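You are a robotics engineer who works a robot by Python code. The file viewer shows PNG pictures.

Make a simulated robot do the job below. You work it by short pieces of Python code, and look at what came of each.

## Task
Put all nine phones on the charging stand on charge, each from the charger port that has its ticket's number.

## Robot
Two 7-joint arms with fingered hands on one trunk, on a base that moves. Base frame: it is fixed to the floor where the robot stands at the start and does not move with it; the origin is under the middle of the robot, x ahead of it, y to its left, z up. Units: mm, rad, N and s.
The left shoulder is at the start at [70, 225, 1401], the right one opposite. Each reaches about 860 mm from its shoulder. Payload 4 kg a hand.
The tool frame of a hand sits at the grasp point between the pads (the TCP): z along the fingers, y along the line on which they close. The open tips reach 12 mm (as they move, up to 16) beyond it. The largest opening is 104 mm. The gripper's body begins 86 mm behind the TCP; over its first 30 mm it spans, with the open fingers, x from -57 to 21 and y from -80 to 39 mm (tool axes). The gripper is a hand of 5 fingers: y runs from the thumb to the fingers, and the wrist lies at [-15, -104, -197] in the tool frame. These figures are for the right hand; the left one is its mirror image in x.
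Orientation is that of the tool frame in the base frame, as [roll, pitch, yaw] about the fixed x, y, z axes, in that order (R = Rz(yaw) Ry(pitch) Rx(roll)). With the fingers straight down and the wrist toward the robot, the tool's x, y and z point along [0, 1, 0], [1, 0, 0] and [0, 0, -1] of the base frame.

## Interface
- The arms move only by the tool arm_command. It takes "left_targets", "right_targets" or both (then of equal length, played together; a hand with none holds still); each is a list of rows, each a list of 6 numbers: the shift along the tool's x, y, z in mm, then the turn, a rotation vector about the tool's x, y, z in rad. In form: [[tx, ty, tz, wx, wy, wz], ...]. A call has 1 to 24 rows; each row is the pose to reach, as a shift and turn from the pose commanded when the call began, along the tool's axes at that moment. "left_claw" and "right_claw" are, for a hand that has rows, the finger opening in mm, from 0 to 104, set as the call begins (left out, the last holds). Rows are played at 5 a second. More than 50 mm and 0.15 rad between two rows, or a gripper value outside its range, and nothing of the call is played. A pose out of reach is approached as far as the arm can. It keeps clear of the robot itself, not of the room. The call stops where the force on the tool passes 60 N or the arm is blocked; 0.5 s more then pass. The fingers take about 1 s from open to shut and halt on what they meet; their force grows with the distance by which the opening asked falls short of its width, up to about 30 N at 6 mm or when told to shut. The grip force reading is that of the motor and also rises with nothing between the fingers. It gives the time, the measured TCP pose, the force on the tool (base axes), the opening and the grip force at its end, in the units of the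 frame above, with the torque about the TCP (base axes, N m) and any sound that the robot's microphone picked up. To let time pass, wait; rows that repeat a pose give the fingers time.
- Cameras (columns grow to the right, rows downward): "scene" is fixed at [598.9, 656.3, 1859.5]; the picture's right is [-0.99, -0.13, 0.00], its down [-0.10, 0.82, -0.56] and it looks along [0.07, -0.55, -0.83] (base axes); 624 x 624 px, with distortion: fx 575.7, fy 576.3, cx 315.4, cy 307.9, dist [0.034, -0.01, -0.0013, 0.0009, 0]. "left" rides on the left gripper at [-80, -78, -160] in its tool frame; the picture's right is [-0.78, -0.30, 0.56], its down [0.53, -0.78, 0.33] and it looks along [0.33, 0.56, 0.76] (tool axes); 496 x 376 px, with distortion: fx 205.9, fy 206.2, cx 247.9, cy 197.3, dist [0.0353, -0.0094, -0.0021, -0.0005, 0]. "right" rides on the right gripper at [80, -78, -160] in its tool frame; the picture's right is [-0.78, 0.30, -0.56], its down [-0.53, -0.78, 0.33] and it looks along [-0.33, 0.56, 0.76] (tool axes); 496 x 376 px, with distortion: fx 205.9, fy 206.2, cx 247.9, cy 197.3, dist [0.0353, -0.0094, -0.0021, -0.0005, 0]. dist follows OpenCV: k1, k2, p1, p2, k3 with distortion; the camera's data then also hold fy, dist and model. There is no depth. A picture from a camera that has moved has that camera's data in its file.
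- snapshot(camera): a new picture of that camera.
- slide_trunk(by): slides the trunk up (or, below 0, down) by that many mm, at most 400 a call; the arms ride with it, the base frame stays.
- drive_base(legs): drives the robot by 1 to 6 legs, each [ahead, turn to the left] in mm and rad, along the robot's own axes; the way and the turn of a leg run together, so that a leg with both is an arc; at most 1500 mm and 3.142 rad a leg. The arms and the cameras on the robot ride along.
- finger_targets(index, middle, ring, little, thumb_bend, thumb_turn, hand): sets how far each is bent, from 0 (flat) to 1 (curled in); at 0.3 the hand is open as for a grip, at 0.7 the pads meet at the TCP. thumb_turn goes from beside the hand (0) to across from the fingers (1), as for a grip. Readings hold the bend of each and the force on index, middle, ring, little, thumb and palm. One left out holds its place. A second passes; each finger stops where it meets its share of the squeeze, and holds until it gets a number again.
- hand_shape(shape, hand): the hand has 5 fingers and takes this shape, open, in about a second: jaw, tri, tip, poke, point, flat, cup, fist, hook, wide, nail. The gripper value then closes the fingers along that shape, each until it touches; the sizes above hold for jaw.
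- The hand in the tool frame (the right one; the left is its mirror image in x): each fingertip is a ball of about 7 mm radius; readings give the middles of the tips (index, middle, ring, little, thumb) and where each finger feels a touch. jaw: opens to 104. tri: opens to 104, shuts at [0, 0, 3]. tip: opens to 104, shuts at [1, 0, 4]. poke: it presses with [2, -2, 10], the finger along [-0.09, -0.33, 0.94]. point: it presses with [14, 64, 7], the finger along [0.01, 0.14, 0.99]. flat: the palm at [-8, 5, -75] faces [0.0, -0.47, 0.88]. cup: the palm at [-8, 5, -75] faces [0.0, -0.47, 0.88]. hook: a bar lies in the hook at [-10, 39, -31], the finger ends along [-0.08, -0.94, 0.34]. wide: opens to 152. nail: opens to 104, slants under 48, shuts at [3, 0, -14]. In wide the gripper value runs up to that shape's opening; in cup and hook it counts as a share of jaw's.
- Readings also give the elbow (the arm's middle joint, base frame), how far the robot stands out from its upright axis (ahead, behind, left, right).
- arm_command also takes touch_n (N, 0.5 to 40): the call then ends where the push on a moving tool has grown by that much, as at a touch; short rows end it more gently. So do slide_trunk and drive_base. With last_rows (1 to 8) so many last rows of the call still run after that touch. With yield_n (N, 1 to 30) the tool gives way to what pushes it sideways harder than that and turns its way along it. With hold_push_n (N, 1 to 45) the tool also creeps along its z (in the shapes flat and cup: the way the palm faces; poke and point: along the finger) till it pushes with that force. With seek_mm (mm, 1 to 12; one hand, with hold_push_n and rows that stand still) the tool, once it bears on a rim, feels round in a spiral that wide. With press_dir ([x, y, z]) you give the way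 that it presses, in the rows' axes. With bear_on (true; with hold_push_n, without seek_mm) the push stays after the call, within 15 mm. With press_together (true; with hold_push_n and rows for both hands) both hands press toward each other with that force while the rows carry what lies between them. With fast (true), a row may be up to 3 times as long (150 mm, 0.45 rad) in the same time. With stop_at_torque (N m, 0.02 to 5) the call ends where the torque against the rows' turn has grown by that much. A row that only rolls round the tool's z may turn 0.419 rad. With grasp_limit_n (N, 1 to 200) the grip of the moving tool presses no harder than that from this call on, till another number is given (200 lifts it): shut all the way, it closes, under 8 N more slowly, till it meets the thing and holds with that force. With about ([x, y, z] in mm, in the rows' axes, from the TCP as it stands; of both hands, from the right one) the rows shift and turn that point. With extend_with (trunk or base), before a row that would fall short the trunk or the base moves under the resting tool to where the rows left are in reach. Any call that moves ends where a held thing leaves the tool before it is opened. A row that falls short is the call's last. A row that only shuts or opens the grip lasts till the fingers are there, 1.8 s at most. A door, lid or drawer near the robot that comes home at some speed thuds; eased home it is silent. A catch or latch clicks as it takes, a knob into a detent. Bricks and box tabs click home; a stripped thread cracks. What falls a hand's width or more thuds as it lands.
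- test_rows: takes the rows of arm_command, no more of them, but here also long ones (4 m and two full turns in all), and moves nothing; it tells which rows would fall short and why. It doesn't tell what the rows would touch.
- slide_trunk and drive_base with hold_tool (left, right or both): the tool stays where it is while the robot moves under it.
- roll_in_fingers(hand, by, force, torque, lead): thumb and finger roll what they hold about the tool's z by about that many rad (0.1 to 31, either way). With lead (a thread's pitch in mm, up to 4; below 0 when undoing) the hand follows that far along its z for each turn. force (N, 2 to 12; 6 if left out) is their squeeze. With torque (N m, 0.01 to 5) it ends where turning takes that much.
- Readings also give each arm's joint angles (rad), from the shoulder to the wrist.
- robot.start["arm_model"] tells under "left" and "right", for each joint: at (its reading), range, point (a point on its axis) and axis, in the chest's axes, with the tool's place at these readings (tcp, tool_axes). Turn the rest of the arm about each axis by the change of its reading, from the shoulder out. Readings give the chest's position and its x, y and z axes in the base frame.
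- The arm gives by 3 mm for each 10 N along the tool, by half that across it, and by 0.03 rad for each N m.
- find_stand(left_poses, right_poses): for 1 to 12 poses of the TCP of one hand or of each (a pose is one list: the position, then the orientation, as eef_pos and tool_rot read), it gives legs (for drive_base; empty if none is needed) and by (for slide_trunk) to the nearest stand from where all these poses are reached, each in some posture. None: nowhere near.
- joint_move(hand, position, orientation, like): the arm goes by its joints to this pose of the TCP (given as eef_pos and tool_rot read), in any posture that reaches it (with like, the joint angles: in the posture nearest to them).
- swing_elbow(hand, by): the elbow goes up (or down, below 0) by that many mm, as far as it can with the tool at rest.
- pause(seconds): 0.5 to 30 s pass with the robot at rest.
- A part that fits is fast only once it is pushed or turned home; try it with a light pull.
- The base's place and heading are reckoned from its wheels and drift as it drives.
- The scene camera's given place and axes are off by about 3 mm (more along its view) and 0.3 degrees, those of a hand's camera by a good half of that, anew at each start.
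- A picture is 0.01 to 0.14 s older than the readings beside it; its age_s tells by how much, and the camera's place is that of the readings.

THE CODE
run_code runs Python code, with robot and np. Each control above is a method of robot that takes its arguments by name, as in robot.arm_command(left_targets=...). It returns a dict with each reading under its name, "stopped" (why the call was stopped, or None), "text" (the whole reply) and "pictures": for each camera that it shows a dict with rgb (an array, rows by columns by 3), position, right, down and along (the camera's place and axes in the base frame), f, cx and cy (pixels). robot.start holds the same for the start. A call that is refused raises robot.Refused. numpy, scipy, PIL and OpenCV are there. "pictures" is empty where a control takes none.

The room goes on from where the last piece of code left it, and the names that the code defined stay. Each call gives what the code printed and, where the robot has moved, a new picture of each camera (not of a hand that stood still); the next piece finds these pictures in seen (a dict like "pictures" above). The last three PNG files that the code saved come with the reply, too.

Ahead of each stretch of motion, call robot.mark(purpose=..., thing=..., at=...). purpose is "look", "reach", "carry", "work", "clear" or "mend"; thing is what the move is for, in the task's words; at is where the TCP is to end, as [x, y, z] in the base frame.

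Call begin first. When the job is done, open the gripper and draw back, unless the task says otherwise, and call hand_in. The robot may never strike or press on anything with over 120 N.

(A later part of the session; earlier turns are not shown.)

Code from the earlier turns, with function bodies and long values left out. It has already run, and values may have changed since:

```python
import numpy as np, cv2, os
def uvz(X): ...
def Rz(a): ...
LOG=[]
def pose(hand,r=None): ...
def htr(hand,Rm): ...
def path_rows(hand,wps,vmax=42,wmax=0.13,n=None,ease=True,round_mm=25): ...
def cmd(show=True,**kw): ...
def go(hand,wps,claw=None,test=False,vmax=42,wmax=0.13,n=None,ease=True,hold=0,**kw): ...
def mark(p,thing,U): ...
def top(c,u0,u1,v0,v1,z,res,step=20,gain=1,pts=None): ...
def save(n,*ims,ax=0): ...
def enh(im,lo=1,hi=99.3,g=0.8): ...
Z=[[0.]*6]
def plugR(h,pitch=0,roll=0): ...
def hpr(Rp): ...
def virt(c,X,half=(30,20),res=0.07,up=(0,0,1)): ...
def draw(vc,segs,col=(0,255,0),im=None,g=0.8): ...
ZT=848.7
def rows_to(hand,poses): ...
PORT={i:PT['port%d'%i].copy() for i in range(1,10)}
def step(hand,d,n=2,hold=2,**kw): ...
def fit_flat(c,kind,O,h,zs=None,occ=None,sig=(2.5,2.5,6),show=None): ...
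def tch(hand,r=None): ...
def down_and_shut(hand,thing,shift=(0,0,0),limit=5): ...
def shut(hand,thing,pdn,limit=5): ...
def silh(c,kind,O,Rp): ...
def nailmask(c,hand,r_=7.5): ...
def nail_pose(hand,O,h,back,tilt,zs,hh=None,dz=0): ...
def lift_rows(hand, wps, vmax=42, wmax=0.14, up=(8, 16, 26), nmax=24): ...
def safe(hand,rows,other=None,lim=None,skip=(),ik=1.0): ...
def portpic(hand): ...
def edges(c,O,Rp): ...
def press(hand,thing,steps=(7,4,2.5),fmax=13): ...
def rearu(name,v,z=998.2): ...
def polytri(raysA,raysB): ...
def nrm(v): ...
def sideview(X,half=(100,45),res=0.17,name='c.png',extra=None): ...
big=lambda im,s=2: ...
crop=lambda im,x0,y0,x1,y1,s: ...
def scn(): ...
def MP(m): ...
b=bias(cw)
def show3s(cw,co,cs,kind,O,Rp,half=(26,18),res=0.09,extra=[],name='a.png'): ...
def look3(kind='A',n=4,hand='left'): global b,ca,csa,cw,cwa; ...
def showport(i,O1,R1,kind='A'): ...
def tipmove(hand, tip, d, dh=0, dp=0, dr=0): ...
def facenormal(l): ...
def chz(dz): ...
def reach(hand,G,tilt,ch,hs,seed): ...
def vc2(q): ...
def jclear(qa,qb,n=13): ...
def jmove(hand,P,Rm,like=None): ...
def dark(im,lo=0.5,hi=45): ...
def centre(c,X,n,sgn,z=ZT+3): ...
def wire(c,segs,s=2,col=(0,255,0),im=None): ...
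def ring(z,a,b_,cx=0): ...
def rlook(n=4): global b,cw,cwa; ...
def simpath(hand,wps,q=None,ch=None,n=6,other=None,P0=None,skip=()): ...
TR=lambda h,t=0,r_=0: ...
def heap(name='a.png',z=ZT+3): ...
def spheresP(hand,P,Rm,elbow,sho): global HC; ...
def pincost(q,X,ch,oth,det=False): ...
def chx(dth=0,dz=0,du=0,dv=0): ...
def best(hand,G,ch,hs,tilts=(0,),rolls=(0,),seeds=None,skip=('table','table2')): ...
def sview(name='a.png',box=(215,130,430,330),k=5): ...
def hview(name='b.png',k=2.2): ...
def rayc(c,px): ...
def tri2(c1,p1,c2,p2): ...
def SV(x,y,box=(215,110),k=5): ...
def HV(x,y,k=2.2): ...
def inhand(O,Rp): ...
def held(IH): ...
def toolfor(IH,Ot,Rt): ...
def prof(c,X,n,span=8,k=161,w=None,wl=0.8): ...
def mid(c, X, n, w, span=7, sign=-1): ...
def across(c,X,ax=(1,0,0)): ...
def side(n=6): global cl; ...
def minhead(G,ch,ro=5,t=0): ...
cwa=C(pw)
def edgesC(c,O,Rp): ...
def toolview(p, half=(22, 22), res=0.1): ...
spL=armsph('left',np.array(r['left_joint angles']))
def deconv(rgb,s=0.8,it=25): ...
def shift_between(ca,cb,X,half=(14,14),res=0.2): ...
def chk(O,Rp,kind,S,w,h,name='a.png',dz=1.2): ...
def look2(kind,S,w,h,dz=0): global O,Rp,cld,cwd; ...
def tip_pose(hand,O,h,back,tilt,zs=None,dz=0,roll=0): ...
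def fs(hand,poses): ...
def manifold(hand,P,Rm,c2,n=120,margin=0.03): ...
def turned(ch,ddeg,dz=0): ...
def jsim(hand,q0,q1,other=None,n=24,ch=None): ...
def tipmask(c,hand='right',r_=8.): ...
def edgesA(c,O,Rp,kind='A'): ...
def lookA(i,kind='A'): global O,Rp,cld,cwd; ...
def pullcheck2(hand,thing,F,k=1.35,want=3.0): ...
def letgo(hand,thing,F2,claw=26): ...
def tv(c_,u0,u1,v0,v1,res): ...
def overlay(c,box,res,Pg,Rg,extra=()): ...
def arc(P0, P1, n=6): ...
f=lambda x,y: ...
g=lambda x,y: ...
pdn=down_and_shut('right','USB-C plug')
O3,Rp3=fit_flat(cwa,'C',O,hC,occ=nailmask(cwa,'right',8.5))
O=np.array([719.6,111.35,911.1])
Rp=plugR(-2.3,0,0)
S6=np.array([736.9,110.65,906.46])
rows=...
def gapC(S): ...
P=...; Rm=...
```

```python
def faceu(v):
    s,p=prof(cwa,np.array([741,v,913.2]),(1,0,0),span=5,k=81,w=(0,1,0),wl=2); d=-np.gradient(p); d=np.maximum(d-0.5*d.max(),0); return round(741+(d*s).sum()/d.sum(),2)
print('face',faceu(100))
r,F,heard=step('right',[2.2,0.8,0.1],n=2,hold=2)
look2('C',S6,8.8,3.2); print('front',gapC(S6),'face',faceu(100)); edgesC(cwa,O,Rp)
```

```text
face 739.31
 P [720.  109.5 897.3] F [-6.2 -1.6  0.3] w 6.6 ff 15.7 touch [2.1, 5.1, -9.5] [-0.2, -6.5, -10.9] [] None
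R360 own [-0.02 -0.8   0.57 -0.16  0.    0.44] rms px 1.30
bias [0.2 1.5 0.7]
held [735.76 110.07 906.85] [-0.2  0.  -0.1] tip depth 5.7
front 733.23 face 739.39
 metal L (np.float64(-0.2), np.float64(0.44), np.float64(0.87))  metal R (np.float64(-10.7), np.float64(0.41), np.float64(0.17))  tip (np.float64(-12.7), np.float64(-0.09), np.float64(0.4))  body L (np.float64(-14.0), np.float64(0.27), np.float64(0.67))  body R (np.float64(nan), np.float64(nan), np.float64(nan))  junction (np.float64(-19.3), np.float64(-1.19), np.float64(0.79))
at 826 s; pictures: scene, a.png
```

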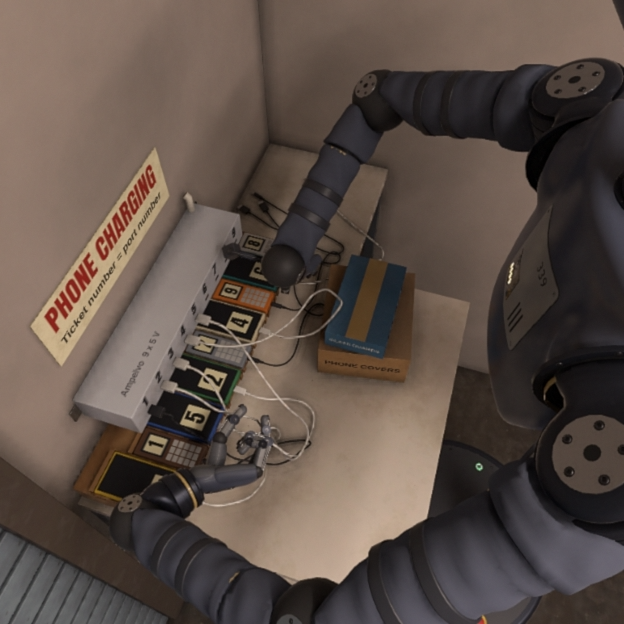

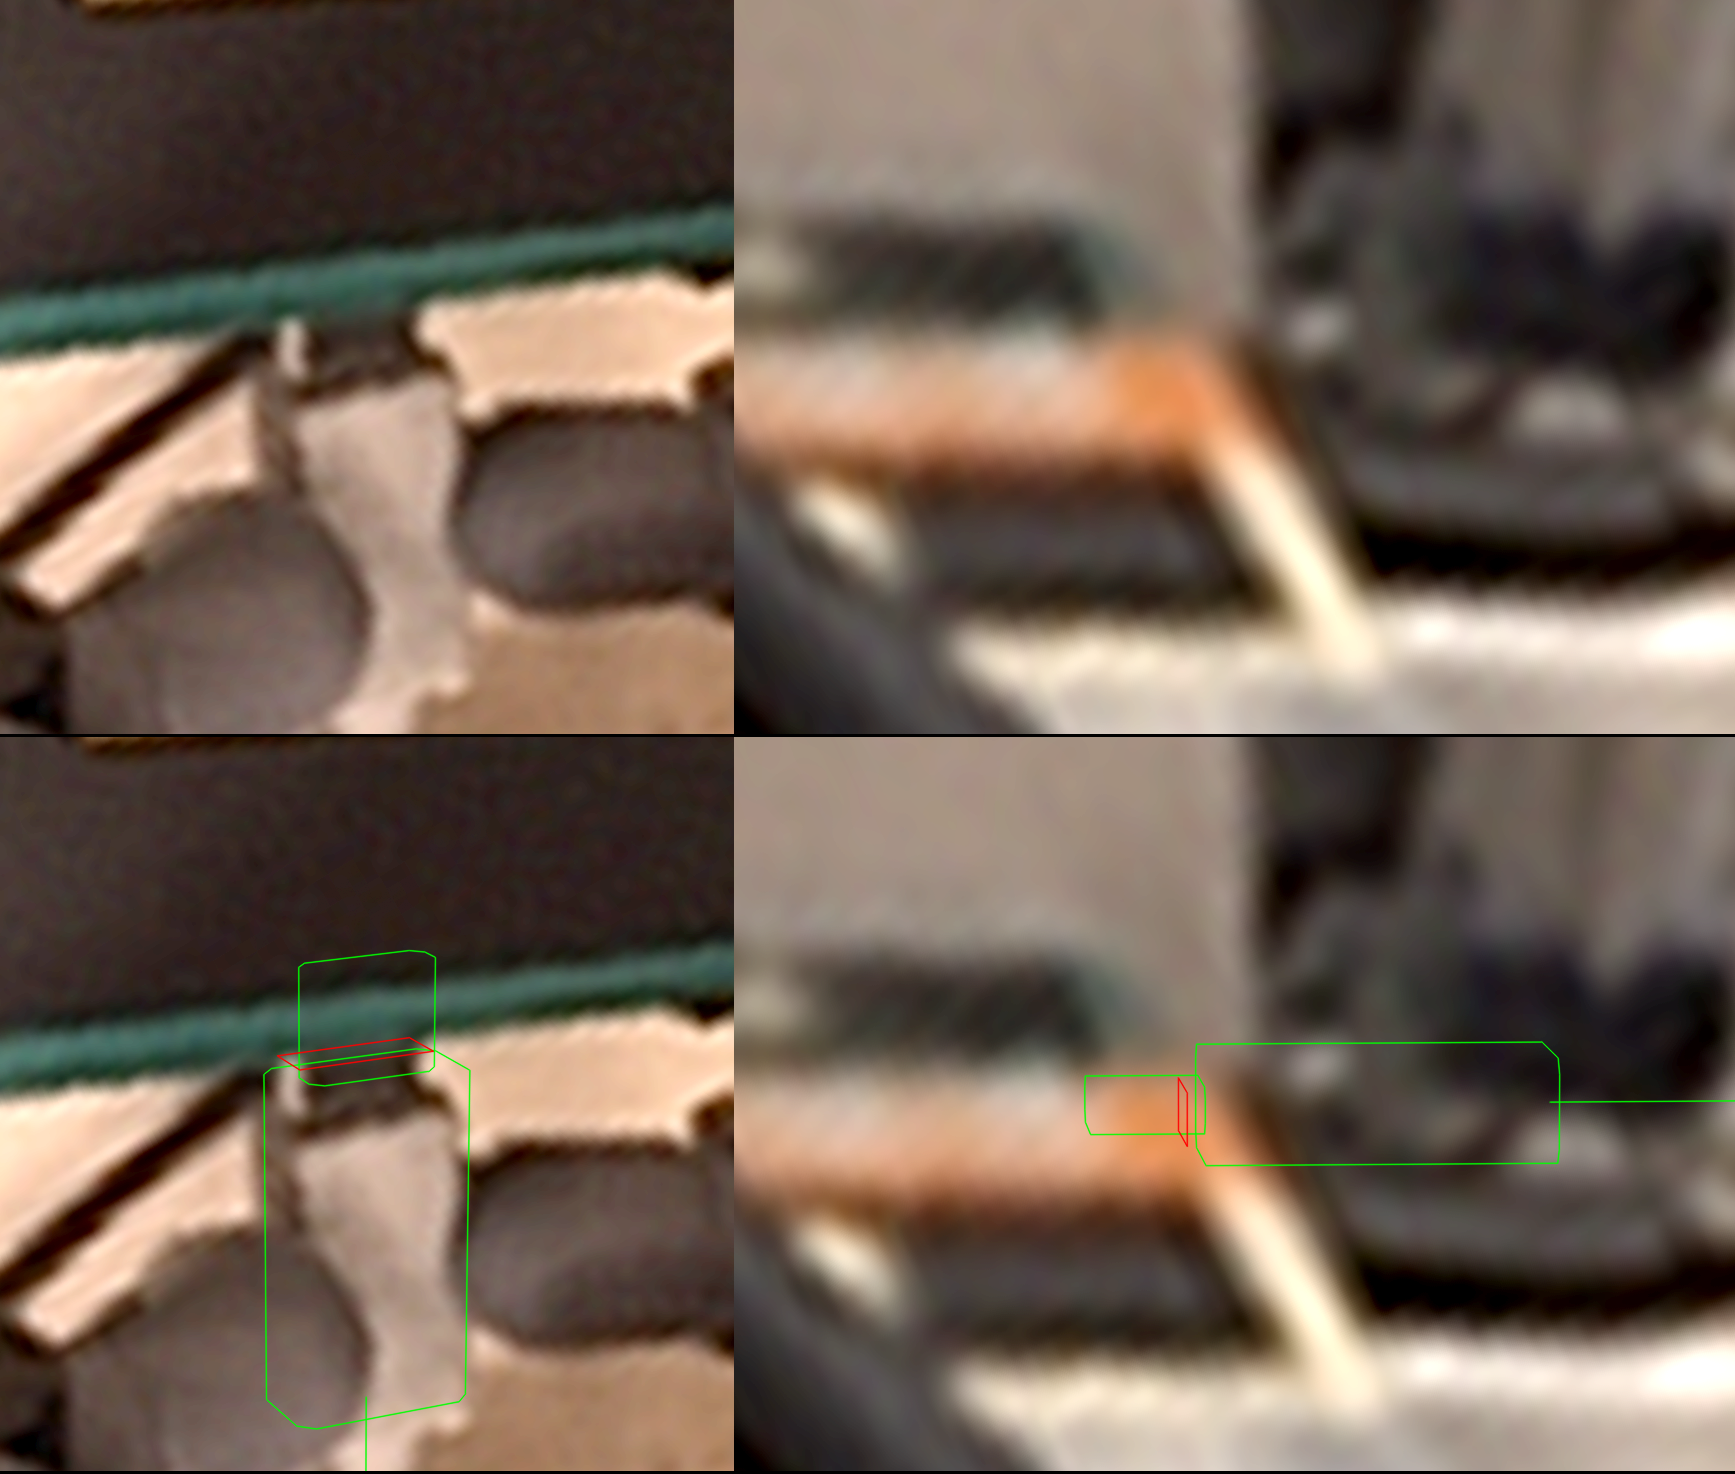

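```python
F,heard=press('right','USB-C plug in phone 6',steps=(3,2.5,2,1.5),fmax=13)
if heard: F2,h2=pullcheck2('right','USB-C plug in phone 6',F)
look2('C',S6,8.8,3.2); print('front',gapC(S6),'face',faceu(100))
```

```text
P [721.1 108.8 896.4] F [-9.1 -1.7  0.8] w 6.6 ff 16.0 touch [2.5, 5.2, -10.0] [0.1, -7.2, -11.6] [] None
 P [722.5 109.3 897.9] F [-11.2  -2.3   1.2] w 6.9 ff 15.8 touch [2.9, 4.3, -11.5] [1.0, -6.9, -12.3] [] None
 P [726.2 110.5 898.1] F [-9.5 -0.3  1.4] w 6.5 ff 16.3 touch [1.3, 5.0, -10.4] [0.2, -7.2, -10.8] ['heard: snap'] None
 P [722.4 110.1 897.2] F [ 1.2 -0.7  1.7] w 6.4 ff 16.1 touch [3.1, 4.1, -11.0] [2.8, -7.2, -11.2] [] None
 P [721.5 110.9 897.2] F [ 3.4 -1.   1.1] w 6.3 ff 15.9 touch [4.6, 4.2, -10.1] [4.3, -7.9, -10.5] [] None
R361 own [-0.66 -0.93  0.57 -1.39  0.    0.61] rms px 1.41
bias [-0.4  1.2  0.1]
held [737.77 111.8  907.35] [-0.2  0.1 -0.1] tip depth 7.7
front 736.67 face 739.03
at 831 s; pictures: scene, a.png
```

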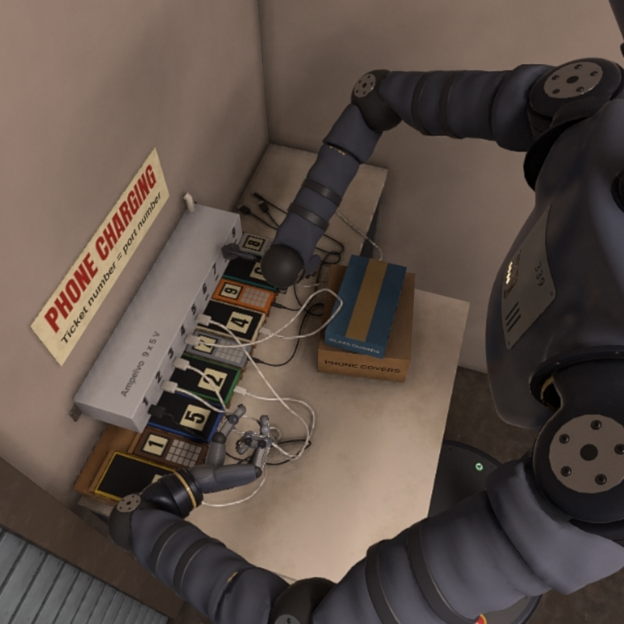

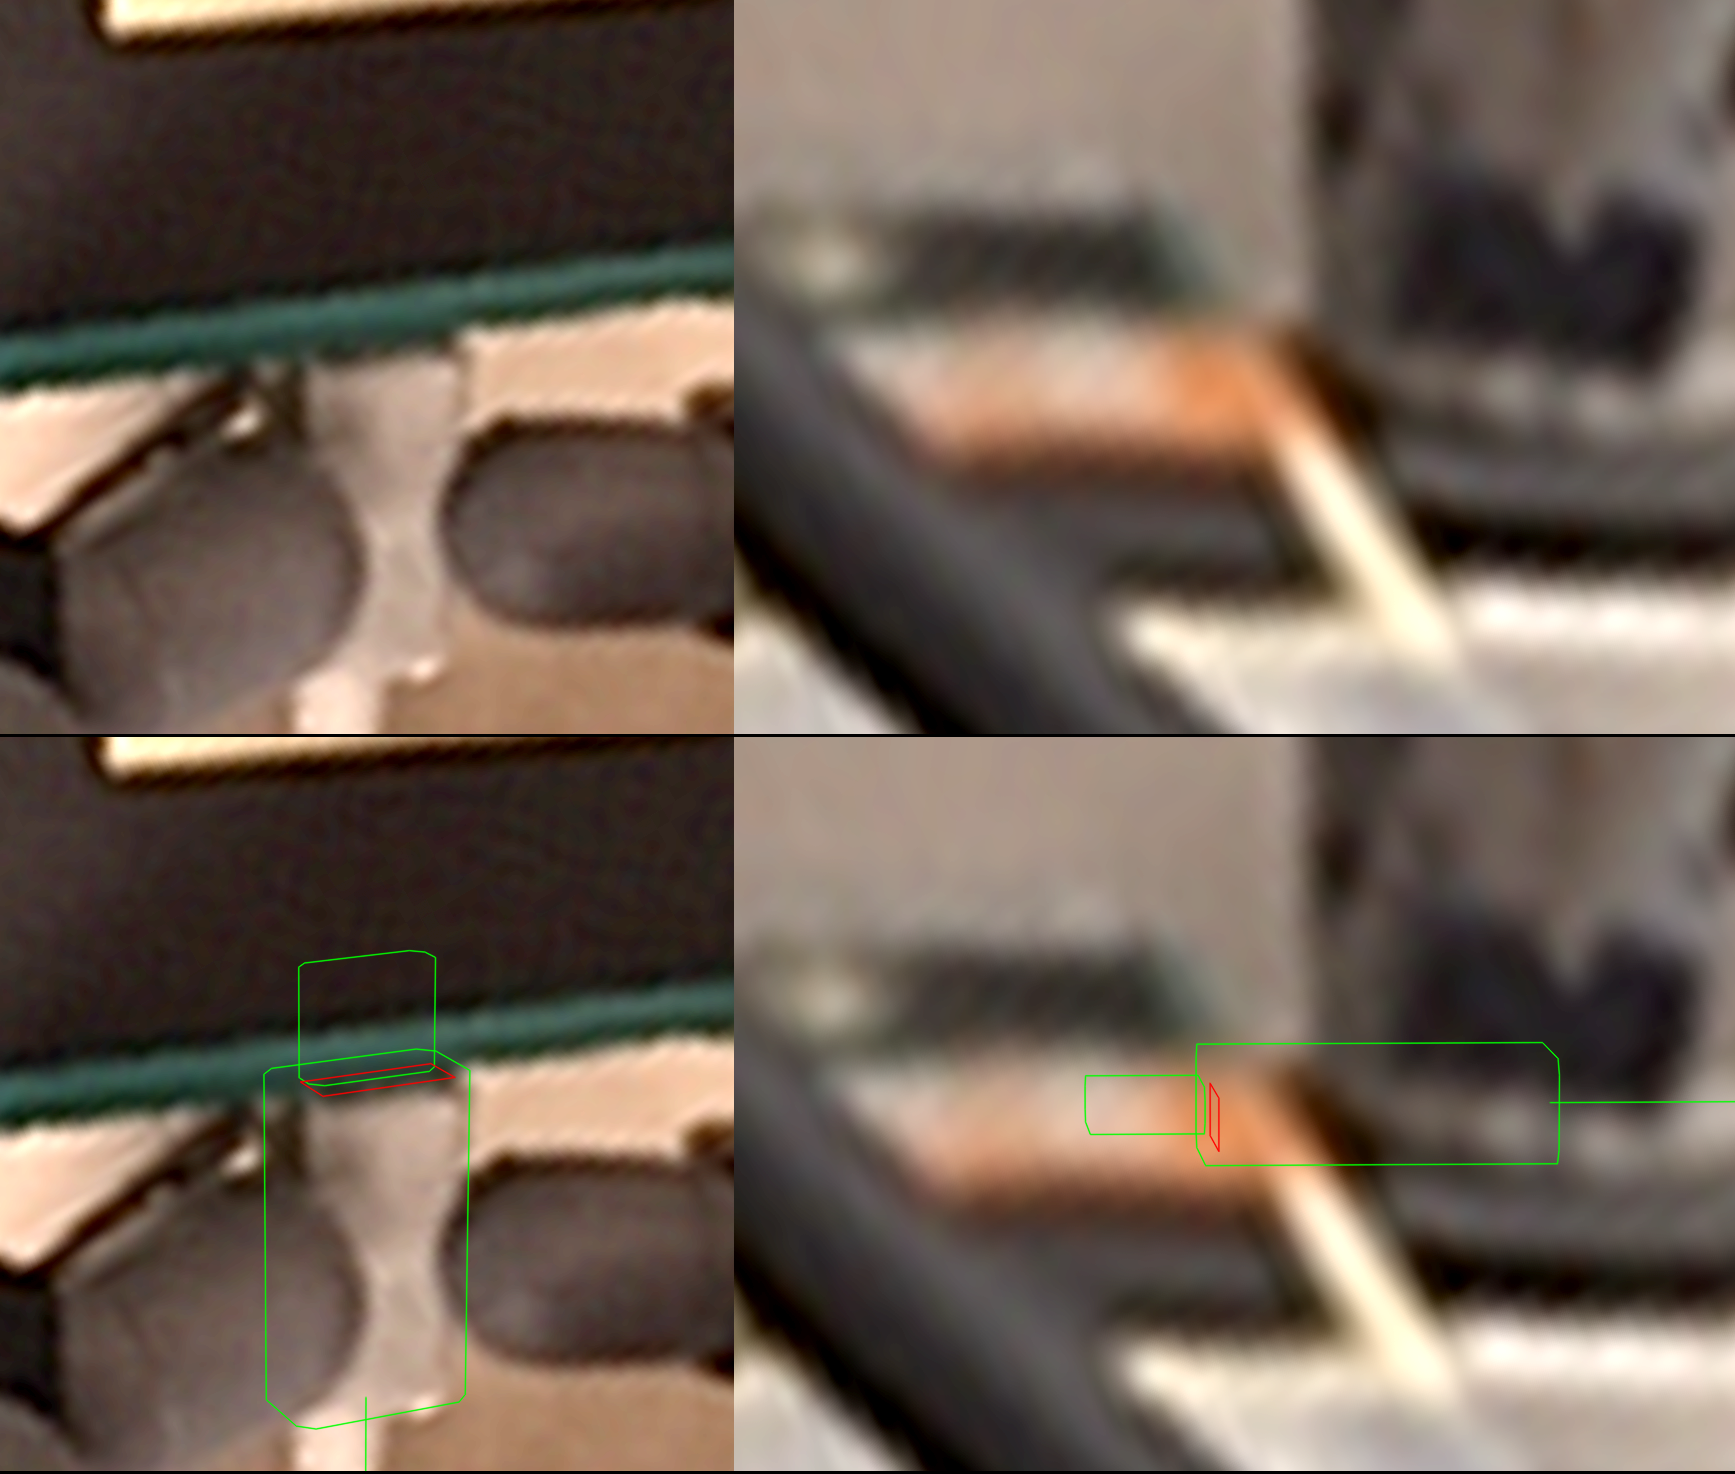

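```python
letgo('right','USB-C plug in phone 6',F2,claw=25)
wps=[((714,80,955),TR(-2,5)),((735,-60,965),TR(-12,8)),((765,-205,905),TR(-20,10))]
rows=safe('right',path_rows('right',wps),spL); mark('reach','USB-A plug for port 6',wps[-1][0])
r=cmd(right_targets=rows)
rlook(10); cs=scn(); hview('a.png'); sview('c.png',box=(220,130,420,360),k=4)
save('b.png',enh(top(cwa,700,850,-300,-150,ZT+4,0.17,step=20),g=0.8))
```

```text
let go [712.3 109.2 931.2] 25.6 None []
right 10 rows; q [ 1.09  1.01 -1.87  1.16 -2.17  1.22 -0.51] {'stand': (40.0, 0), 'brown': (40.5, 0), 'ikerr': (-0.1, 7)}
t 835.0 stopped None
  right P [ 765.8 -204.2  904.4] h/t/r [-19.8  10.1   0.3] F [-1.   0.5  0.1] w 25.6 g 0.0 tips [3.8, 20.1, -14.2] [2.0, -21.3, -14.9] ff [0.0, 0.0, 0.0, 0.1, 0.0, 0.0] elb [ 530. -140. 1304.] q [ 1.06  1.02 -1.83  1.16 -2.19  1.22 -0.52]
  >> right joints allow a turn about the tool's z of: [1.047, -0.873]
bias [ 1.2 -0.1  0.1]
at 835 s; pictures: scene, right, a.png, c.png, b.png
```

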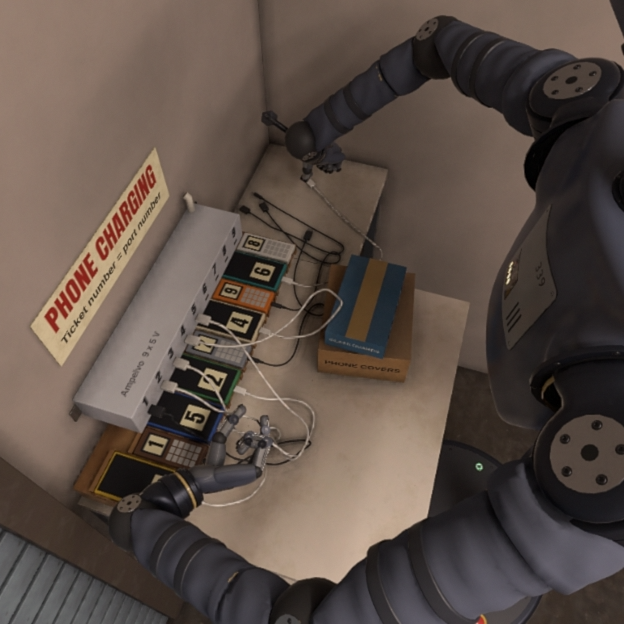

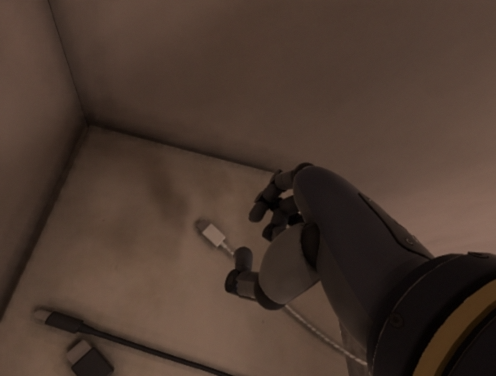

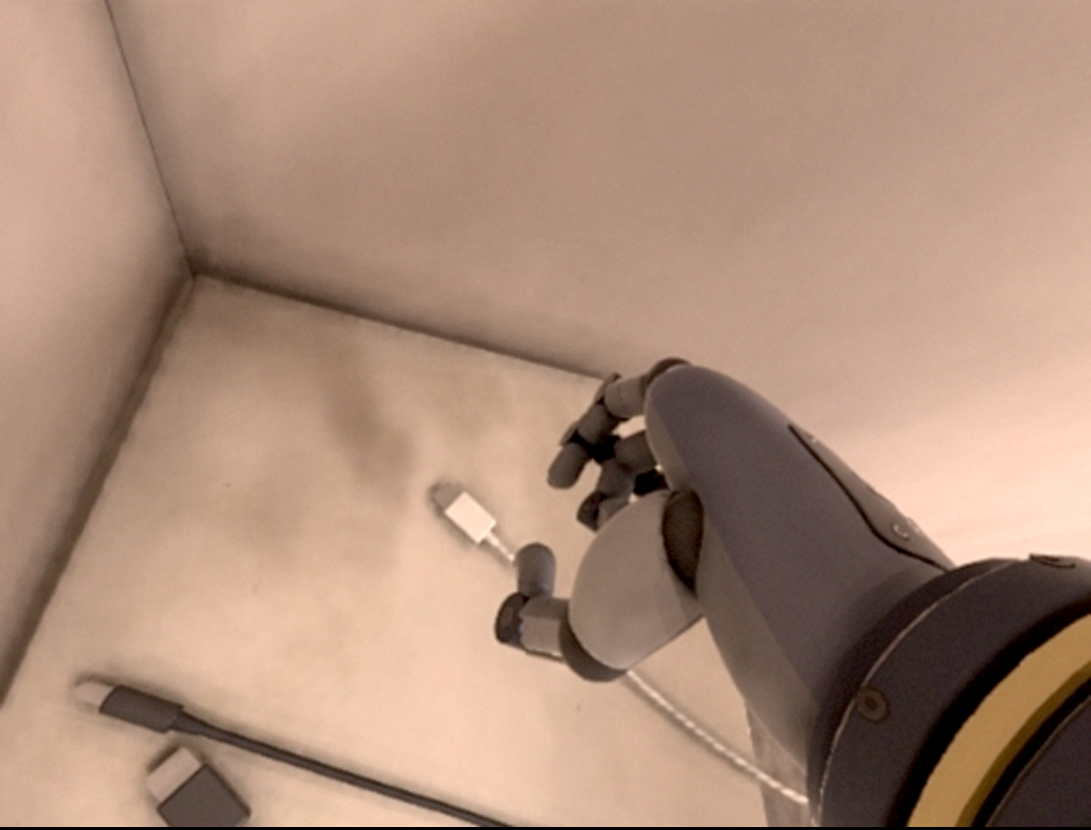

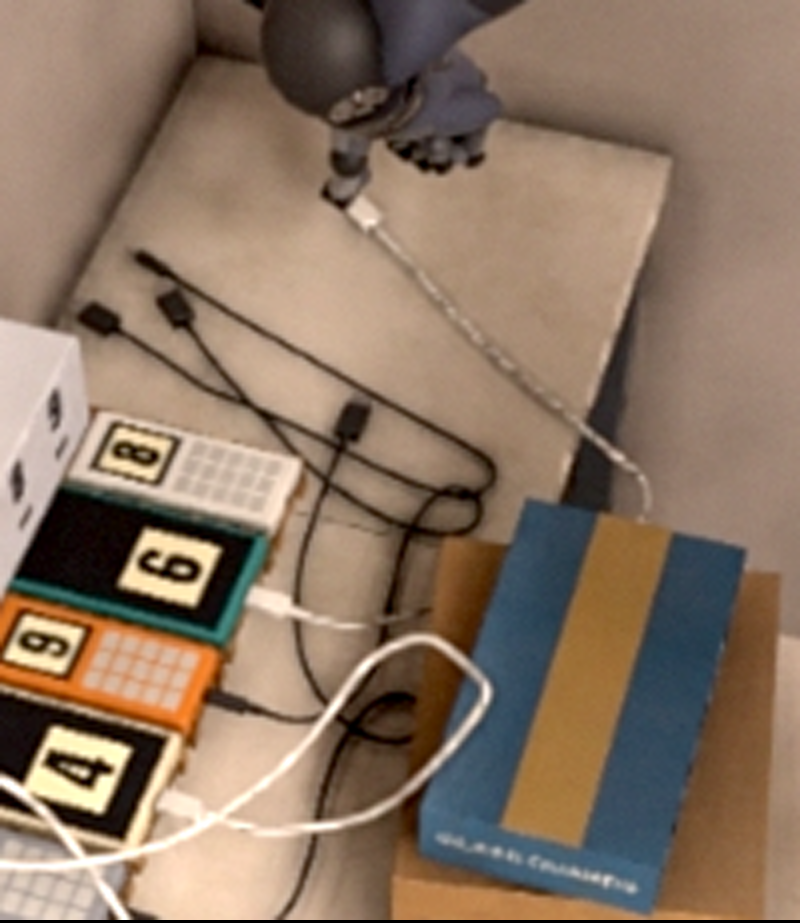

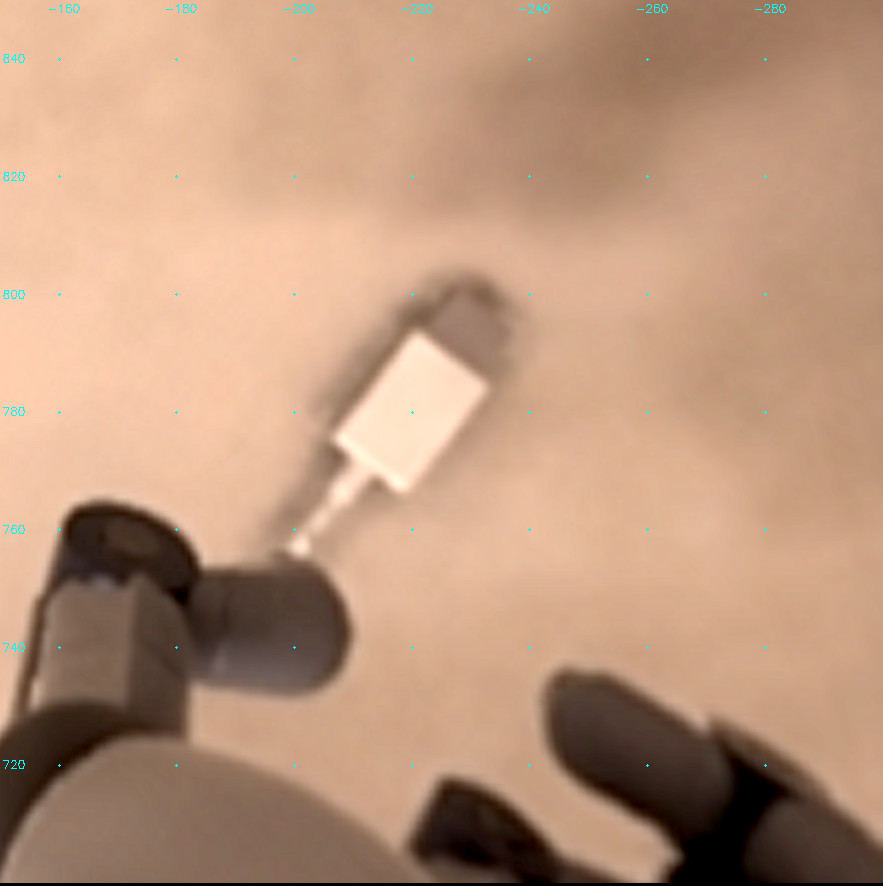

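```python
O,Rp=fit_flat(cwa,'A',np.array([789,-226,ZT+4]),-38,occ=nailmask(cwa,'right',8.5)); hA=hpr(Rp)[0]
Ph,Rh=nail_pose('right',O+b*[1,1,0],hA,17,9,ZT,dz=13); mark('reach','USB-A plug for port 6',Ph)
rows=safe('right',path_rows('right',[(Ph+[0,0,12],Rh),(Ph,Rh)],vmax=25),spL); r=cmd(right_targets=rows)
rlook(10); O,Rp=fit_flat(cwa,'A',O,hA,occ=nailmask(cwa,'right',8.5)); hA2=hpr(Rp)[0]
Pg,Rg=nail_pose('right',O,hA2,17,9,ZT,dz=0)
save('b.png',overlay(cwa,(730,820,-270,-170),0.12,Pg,Rg,[('A',O,Rp)]))
```

```text
fit [ 789.51 -225.55  852.71  -37.15   -0.01    0.  ] sd [0.07 0.07 0.02 0.3  0.05 0.05] rms 3.3
right 5 rows; q [ 0.95  0.72 -1.74  0.56 -1.96  1.22 -0.61] {'table2': (12.3, 4), 'wall': (33.4, 4), 'ikerr': (-0.3, 3)}
t 836.5 stopped None
  right P [ 775.7 -216.8  854.2] h/t/r [-37.2   8.8  -0.1] F [ 0.2 -0.5  0.2] w 25.6 g 0.0 tips [3.8, 20.1, -14.2] [2.0, -21.3, -14.9] ff [0.0, 0.0, 0.1, 0.0, 0.0, 0.0] elb [ 564.  -63. 1243.] q [ 0.94  0.71 -1.74  0.54 -1.96  1.22 -0.62]
  >> right joints allow a turn about the tool's z of: [0.175, -1.222]
bias [ 0.7 -0.5 -0.4]
 fit [ 789.03 -225.14  852.7   -39.      0.02    0.02] sd [0.08 0.07 0.02 0.25 0.05 0.05] rms 3.4
0 [ 763.6 -232.1  857.7] [ 749.2 -248.7  862.7]
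4 [ 788.2 -198.8  858.2] [ 801.5 -181.2  863.1]
1 [ 765.7 -203.1  888.8]
2 [ 752.8 -189.5  894.8]
3 [ 745.  -179.9  897.8]
at 836 s; pictures: scene, right, b.png
```

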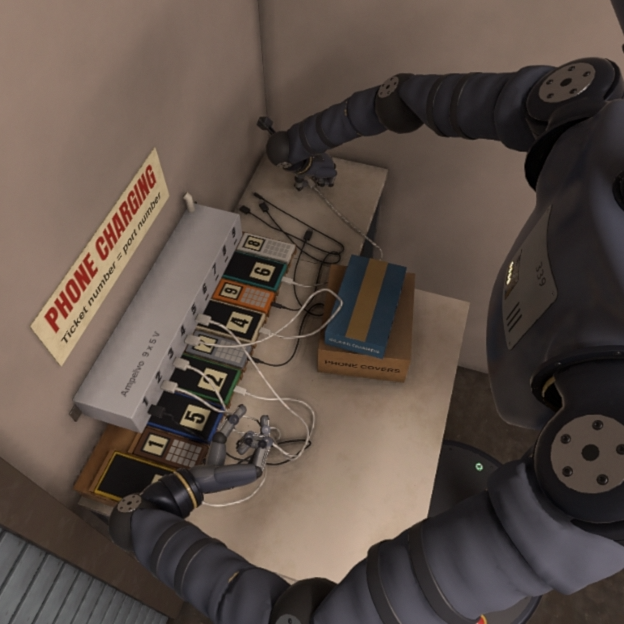

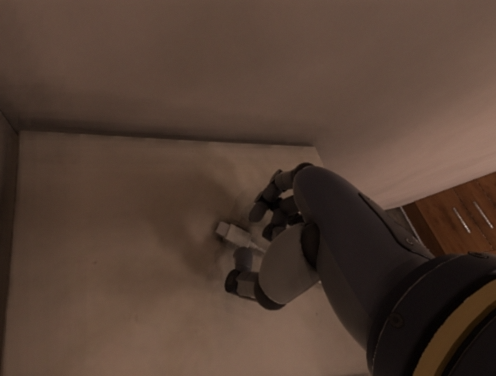

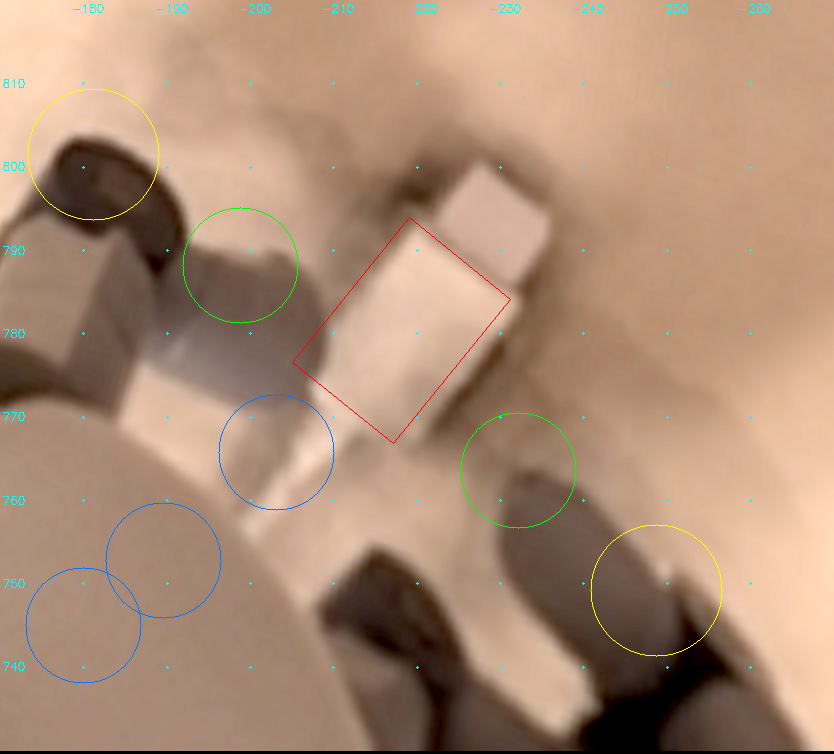

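```python
def gripflat(kind,O,h,back,tilt,thing,firm=15,dz=3.5):
    global pdn,O3,Rp3
    Pg,Rg=nail_pose('right',O+b*[1,1,0],h,back,tilt,ZT,dz=dz); mark('reach',thing,Pg)
    r=go('right',[(Pg,Rg)],n=3,touch_n=3,show=False)
    pdn=down_and_shut('right',thing)
    t=tch('right'); P,Rm=pose('right')
    if t and max((P+Rm@np.array(v))[2] for v in t.values())<851.8:
        shut('right',thing,pdn,limit=5)
        r=cmd(right_targets=Z*3,right_claw=0.,grasp_limit_n=firm,hold_push_n=3,press_dir=pdn,show=False)
        print(' firm',pose('right')[0].round(1),r['right_width'],r['right_finger forces'],tch('right'),r['right_fingertips'][0],r['right_fingertips'][4])
    else: print('NOT SHUT')
    rlook(10); O3,Rp3=fit_flat(cwa,kind,O,h,occ=nailmask(cwa,'right',8.5))
    v=virt(cwa,O3-Rz(h)[:,0]*6,(28,28),0.08,up=Rz(h)[:,0]); save('b.png',np.concatenate([draw(v,[]),draw(v,silh(cwa,kind,O3,Rp3))],1))
gripflat('A',O,-38.3,16.5,9,'USB-A plug for port 6',firm=16)
```

```text
down [ 776.7 -215.9  842.8] Fz [0.1, -0.21, 0.63] ff [0.1, 0.1, 0.0, 0.0, 3.0, 0.1] touch {4: [-2.3, -23.0, -7.6]} z [np.float64(849.9)]
 shut [ 776.3 -216.2  842.5] w 12.4 ff [6.3, 0.0, 0.0, 0.1, 5.0, 0.0] tips [3.7, 13.0, -14.4] [3.1, -14.5, -16.3] touch {0: [2.4, 9.1, -11.5], 4: [2.0, -8.2, -14.1]}
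 firm [ 775.2 -216.5  843.7] 10.9 [15.5, 0.0, 0.1, 0.1, 14.3, 0.1] {0: [0.2, 7.9, -9.0], 4: [1.1, -9.5, -11.4]} [4.0, 11.7, -12.8] [3.1, -13.3, -15.1]
bias [0.5 0.2 0.4]
 fit [ 789.51 -227.14  852.7   -35.73    0.01    0.01] sd [0.12 0.09 0.02 0.38 0.05 0.05] rms 2.6
at 842 s; pictures: scene, right, b.png
```

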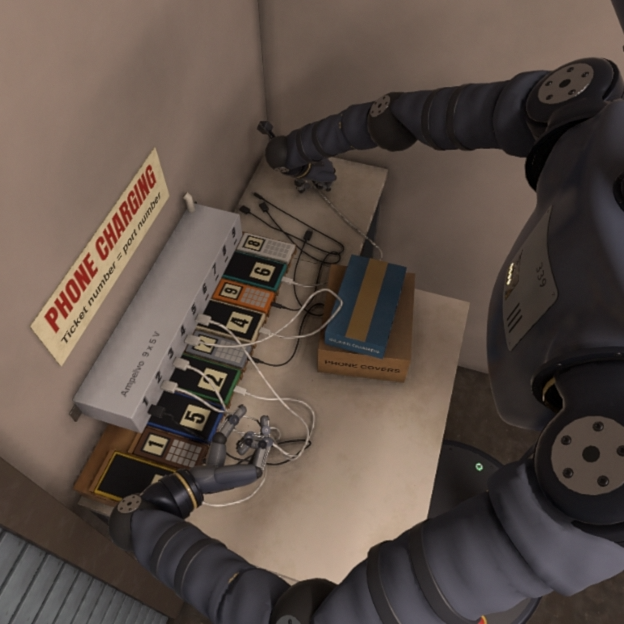

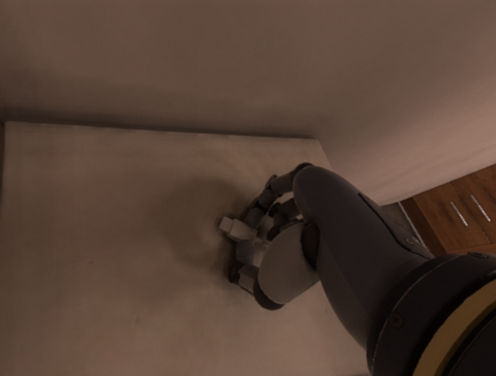

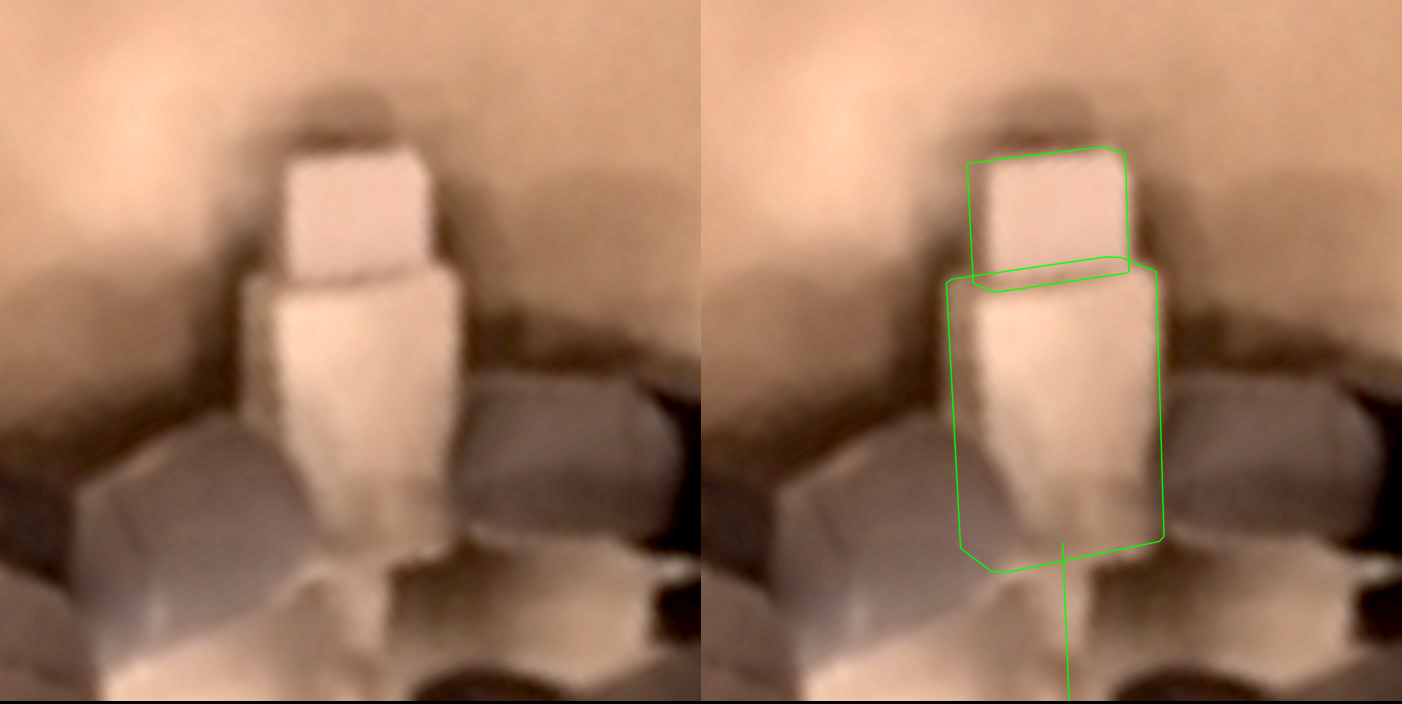

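```python
O=np.array([790.0,-226.2,854.8]); Rp=plugR(-37); IH=inhand(O,Rp); T6=PORT[6]+[0,0.5,0]
Pt,Rt=toolfor(IH,T6-[9.5+13,0,-1],plugR(0,0,3)); print(Pt,htr('right',Rt))
wps=[((778,-170,925),TR(-30,9)),((775,-30,1015),TR(-14,9)),((778,130,1045),TR(-4,9,1)),((Pt[0]-6,235,1015),Rt),(Pt,Rt)]
rows=safe('right',lift_rows('right',wps,vmax=38),spL,skip=('cordsD',)); mark('carry','USB-A plug to port 6',Pt)
r=cmd(right_targets=rows+[rows[-1]],grasp_limit_n=16); print(tch('right'))
lookA(6,'A'); cs=scn(); sview('c.png',box=(180,180,400,420),k=4)
```

```text
[787.32 252.55 984.  ] [-1.53  8.63  2.68]
right 19 rows; q [ 1.23  0.28 -1.75  1.33 -2.12  1.78 -0.21] {'table2': (7.8, 0), 'charger': (24.3, 18), 'wall': (32.3, 0), 'ikerr': (-0.3, 0)}
t 845.7 stopped None
  right P [785.3 252.9 980.1] h/t/r [-1.5  9.1  2.9] F [-0.   0.7 -0.3] w 10.1 g 16.5 tips [2.6, 11.8, -12.7] [4.8, -13.6, -15.8] ff [13.3, 0.0, 0.0, 0.1, 13.3, 0.1] elb [ 643.   78. 1296.] q [ 1.25  0.27 -1.8   1.34 -2.09  1.75 -0.18]
  >> right joints allow a turn about the tool's z of: [3.665, -1.571]
{0: [0.4, 7.3, -10.3], 4: [2.2, -8.6, -11.0]}
R366 own [-1.14  0.59 -2.36 -0.25  0.24  2.37] rms px 0.23
bias [-0.6 -1.1 -2. ]
held [803.79 254.95 993.83] [-0.   0.5  3.2] tip depth -13.6
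at 846 s; pictures: scene, right, a.png, c.png
```

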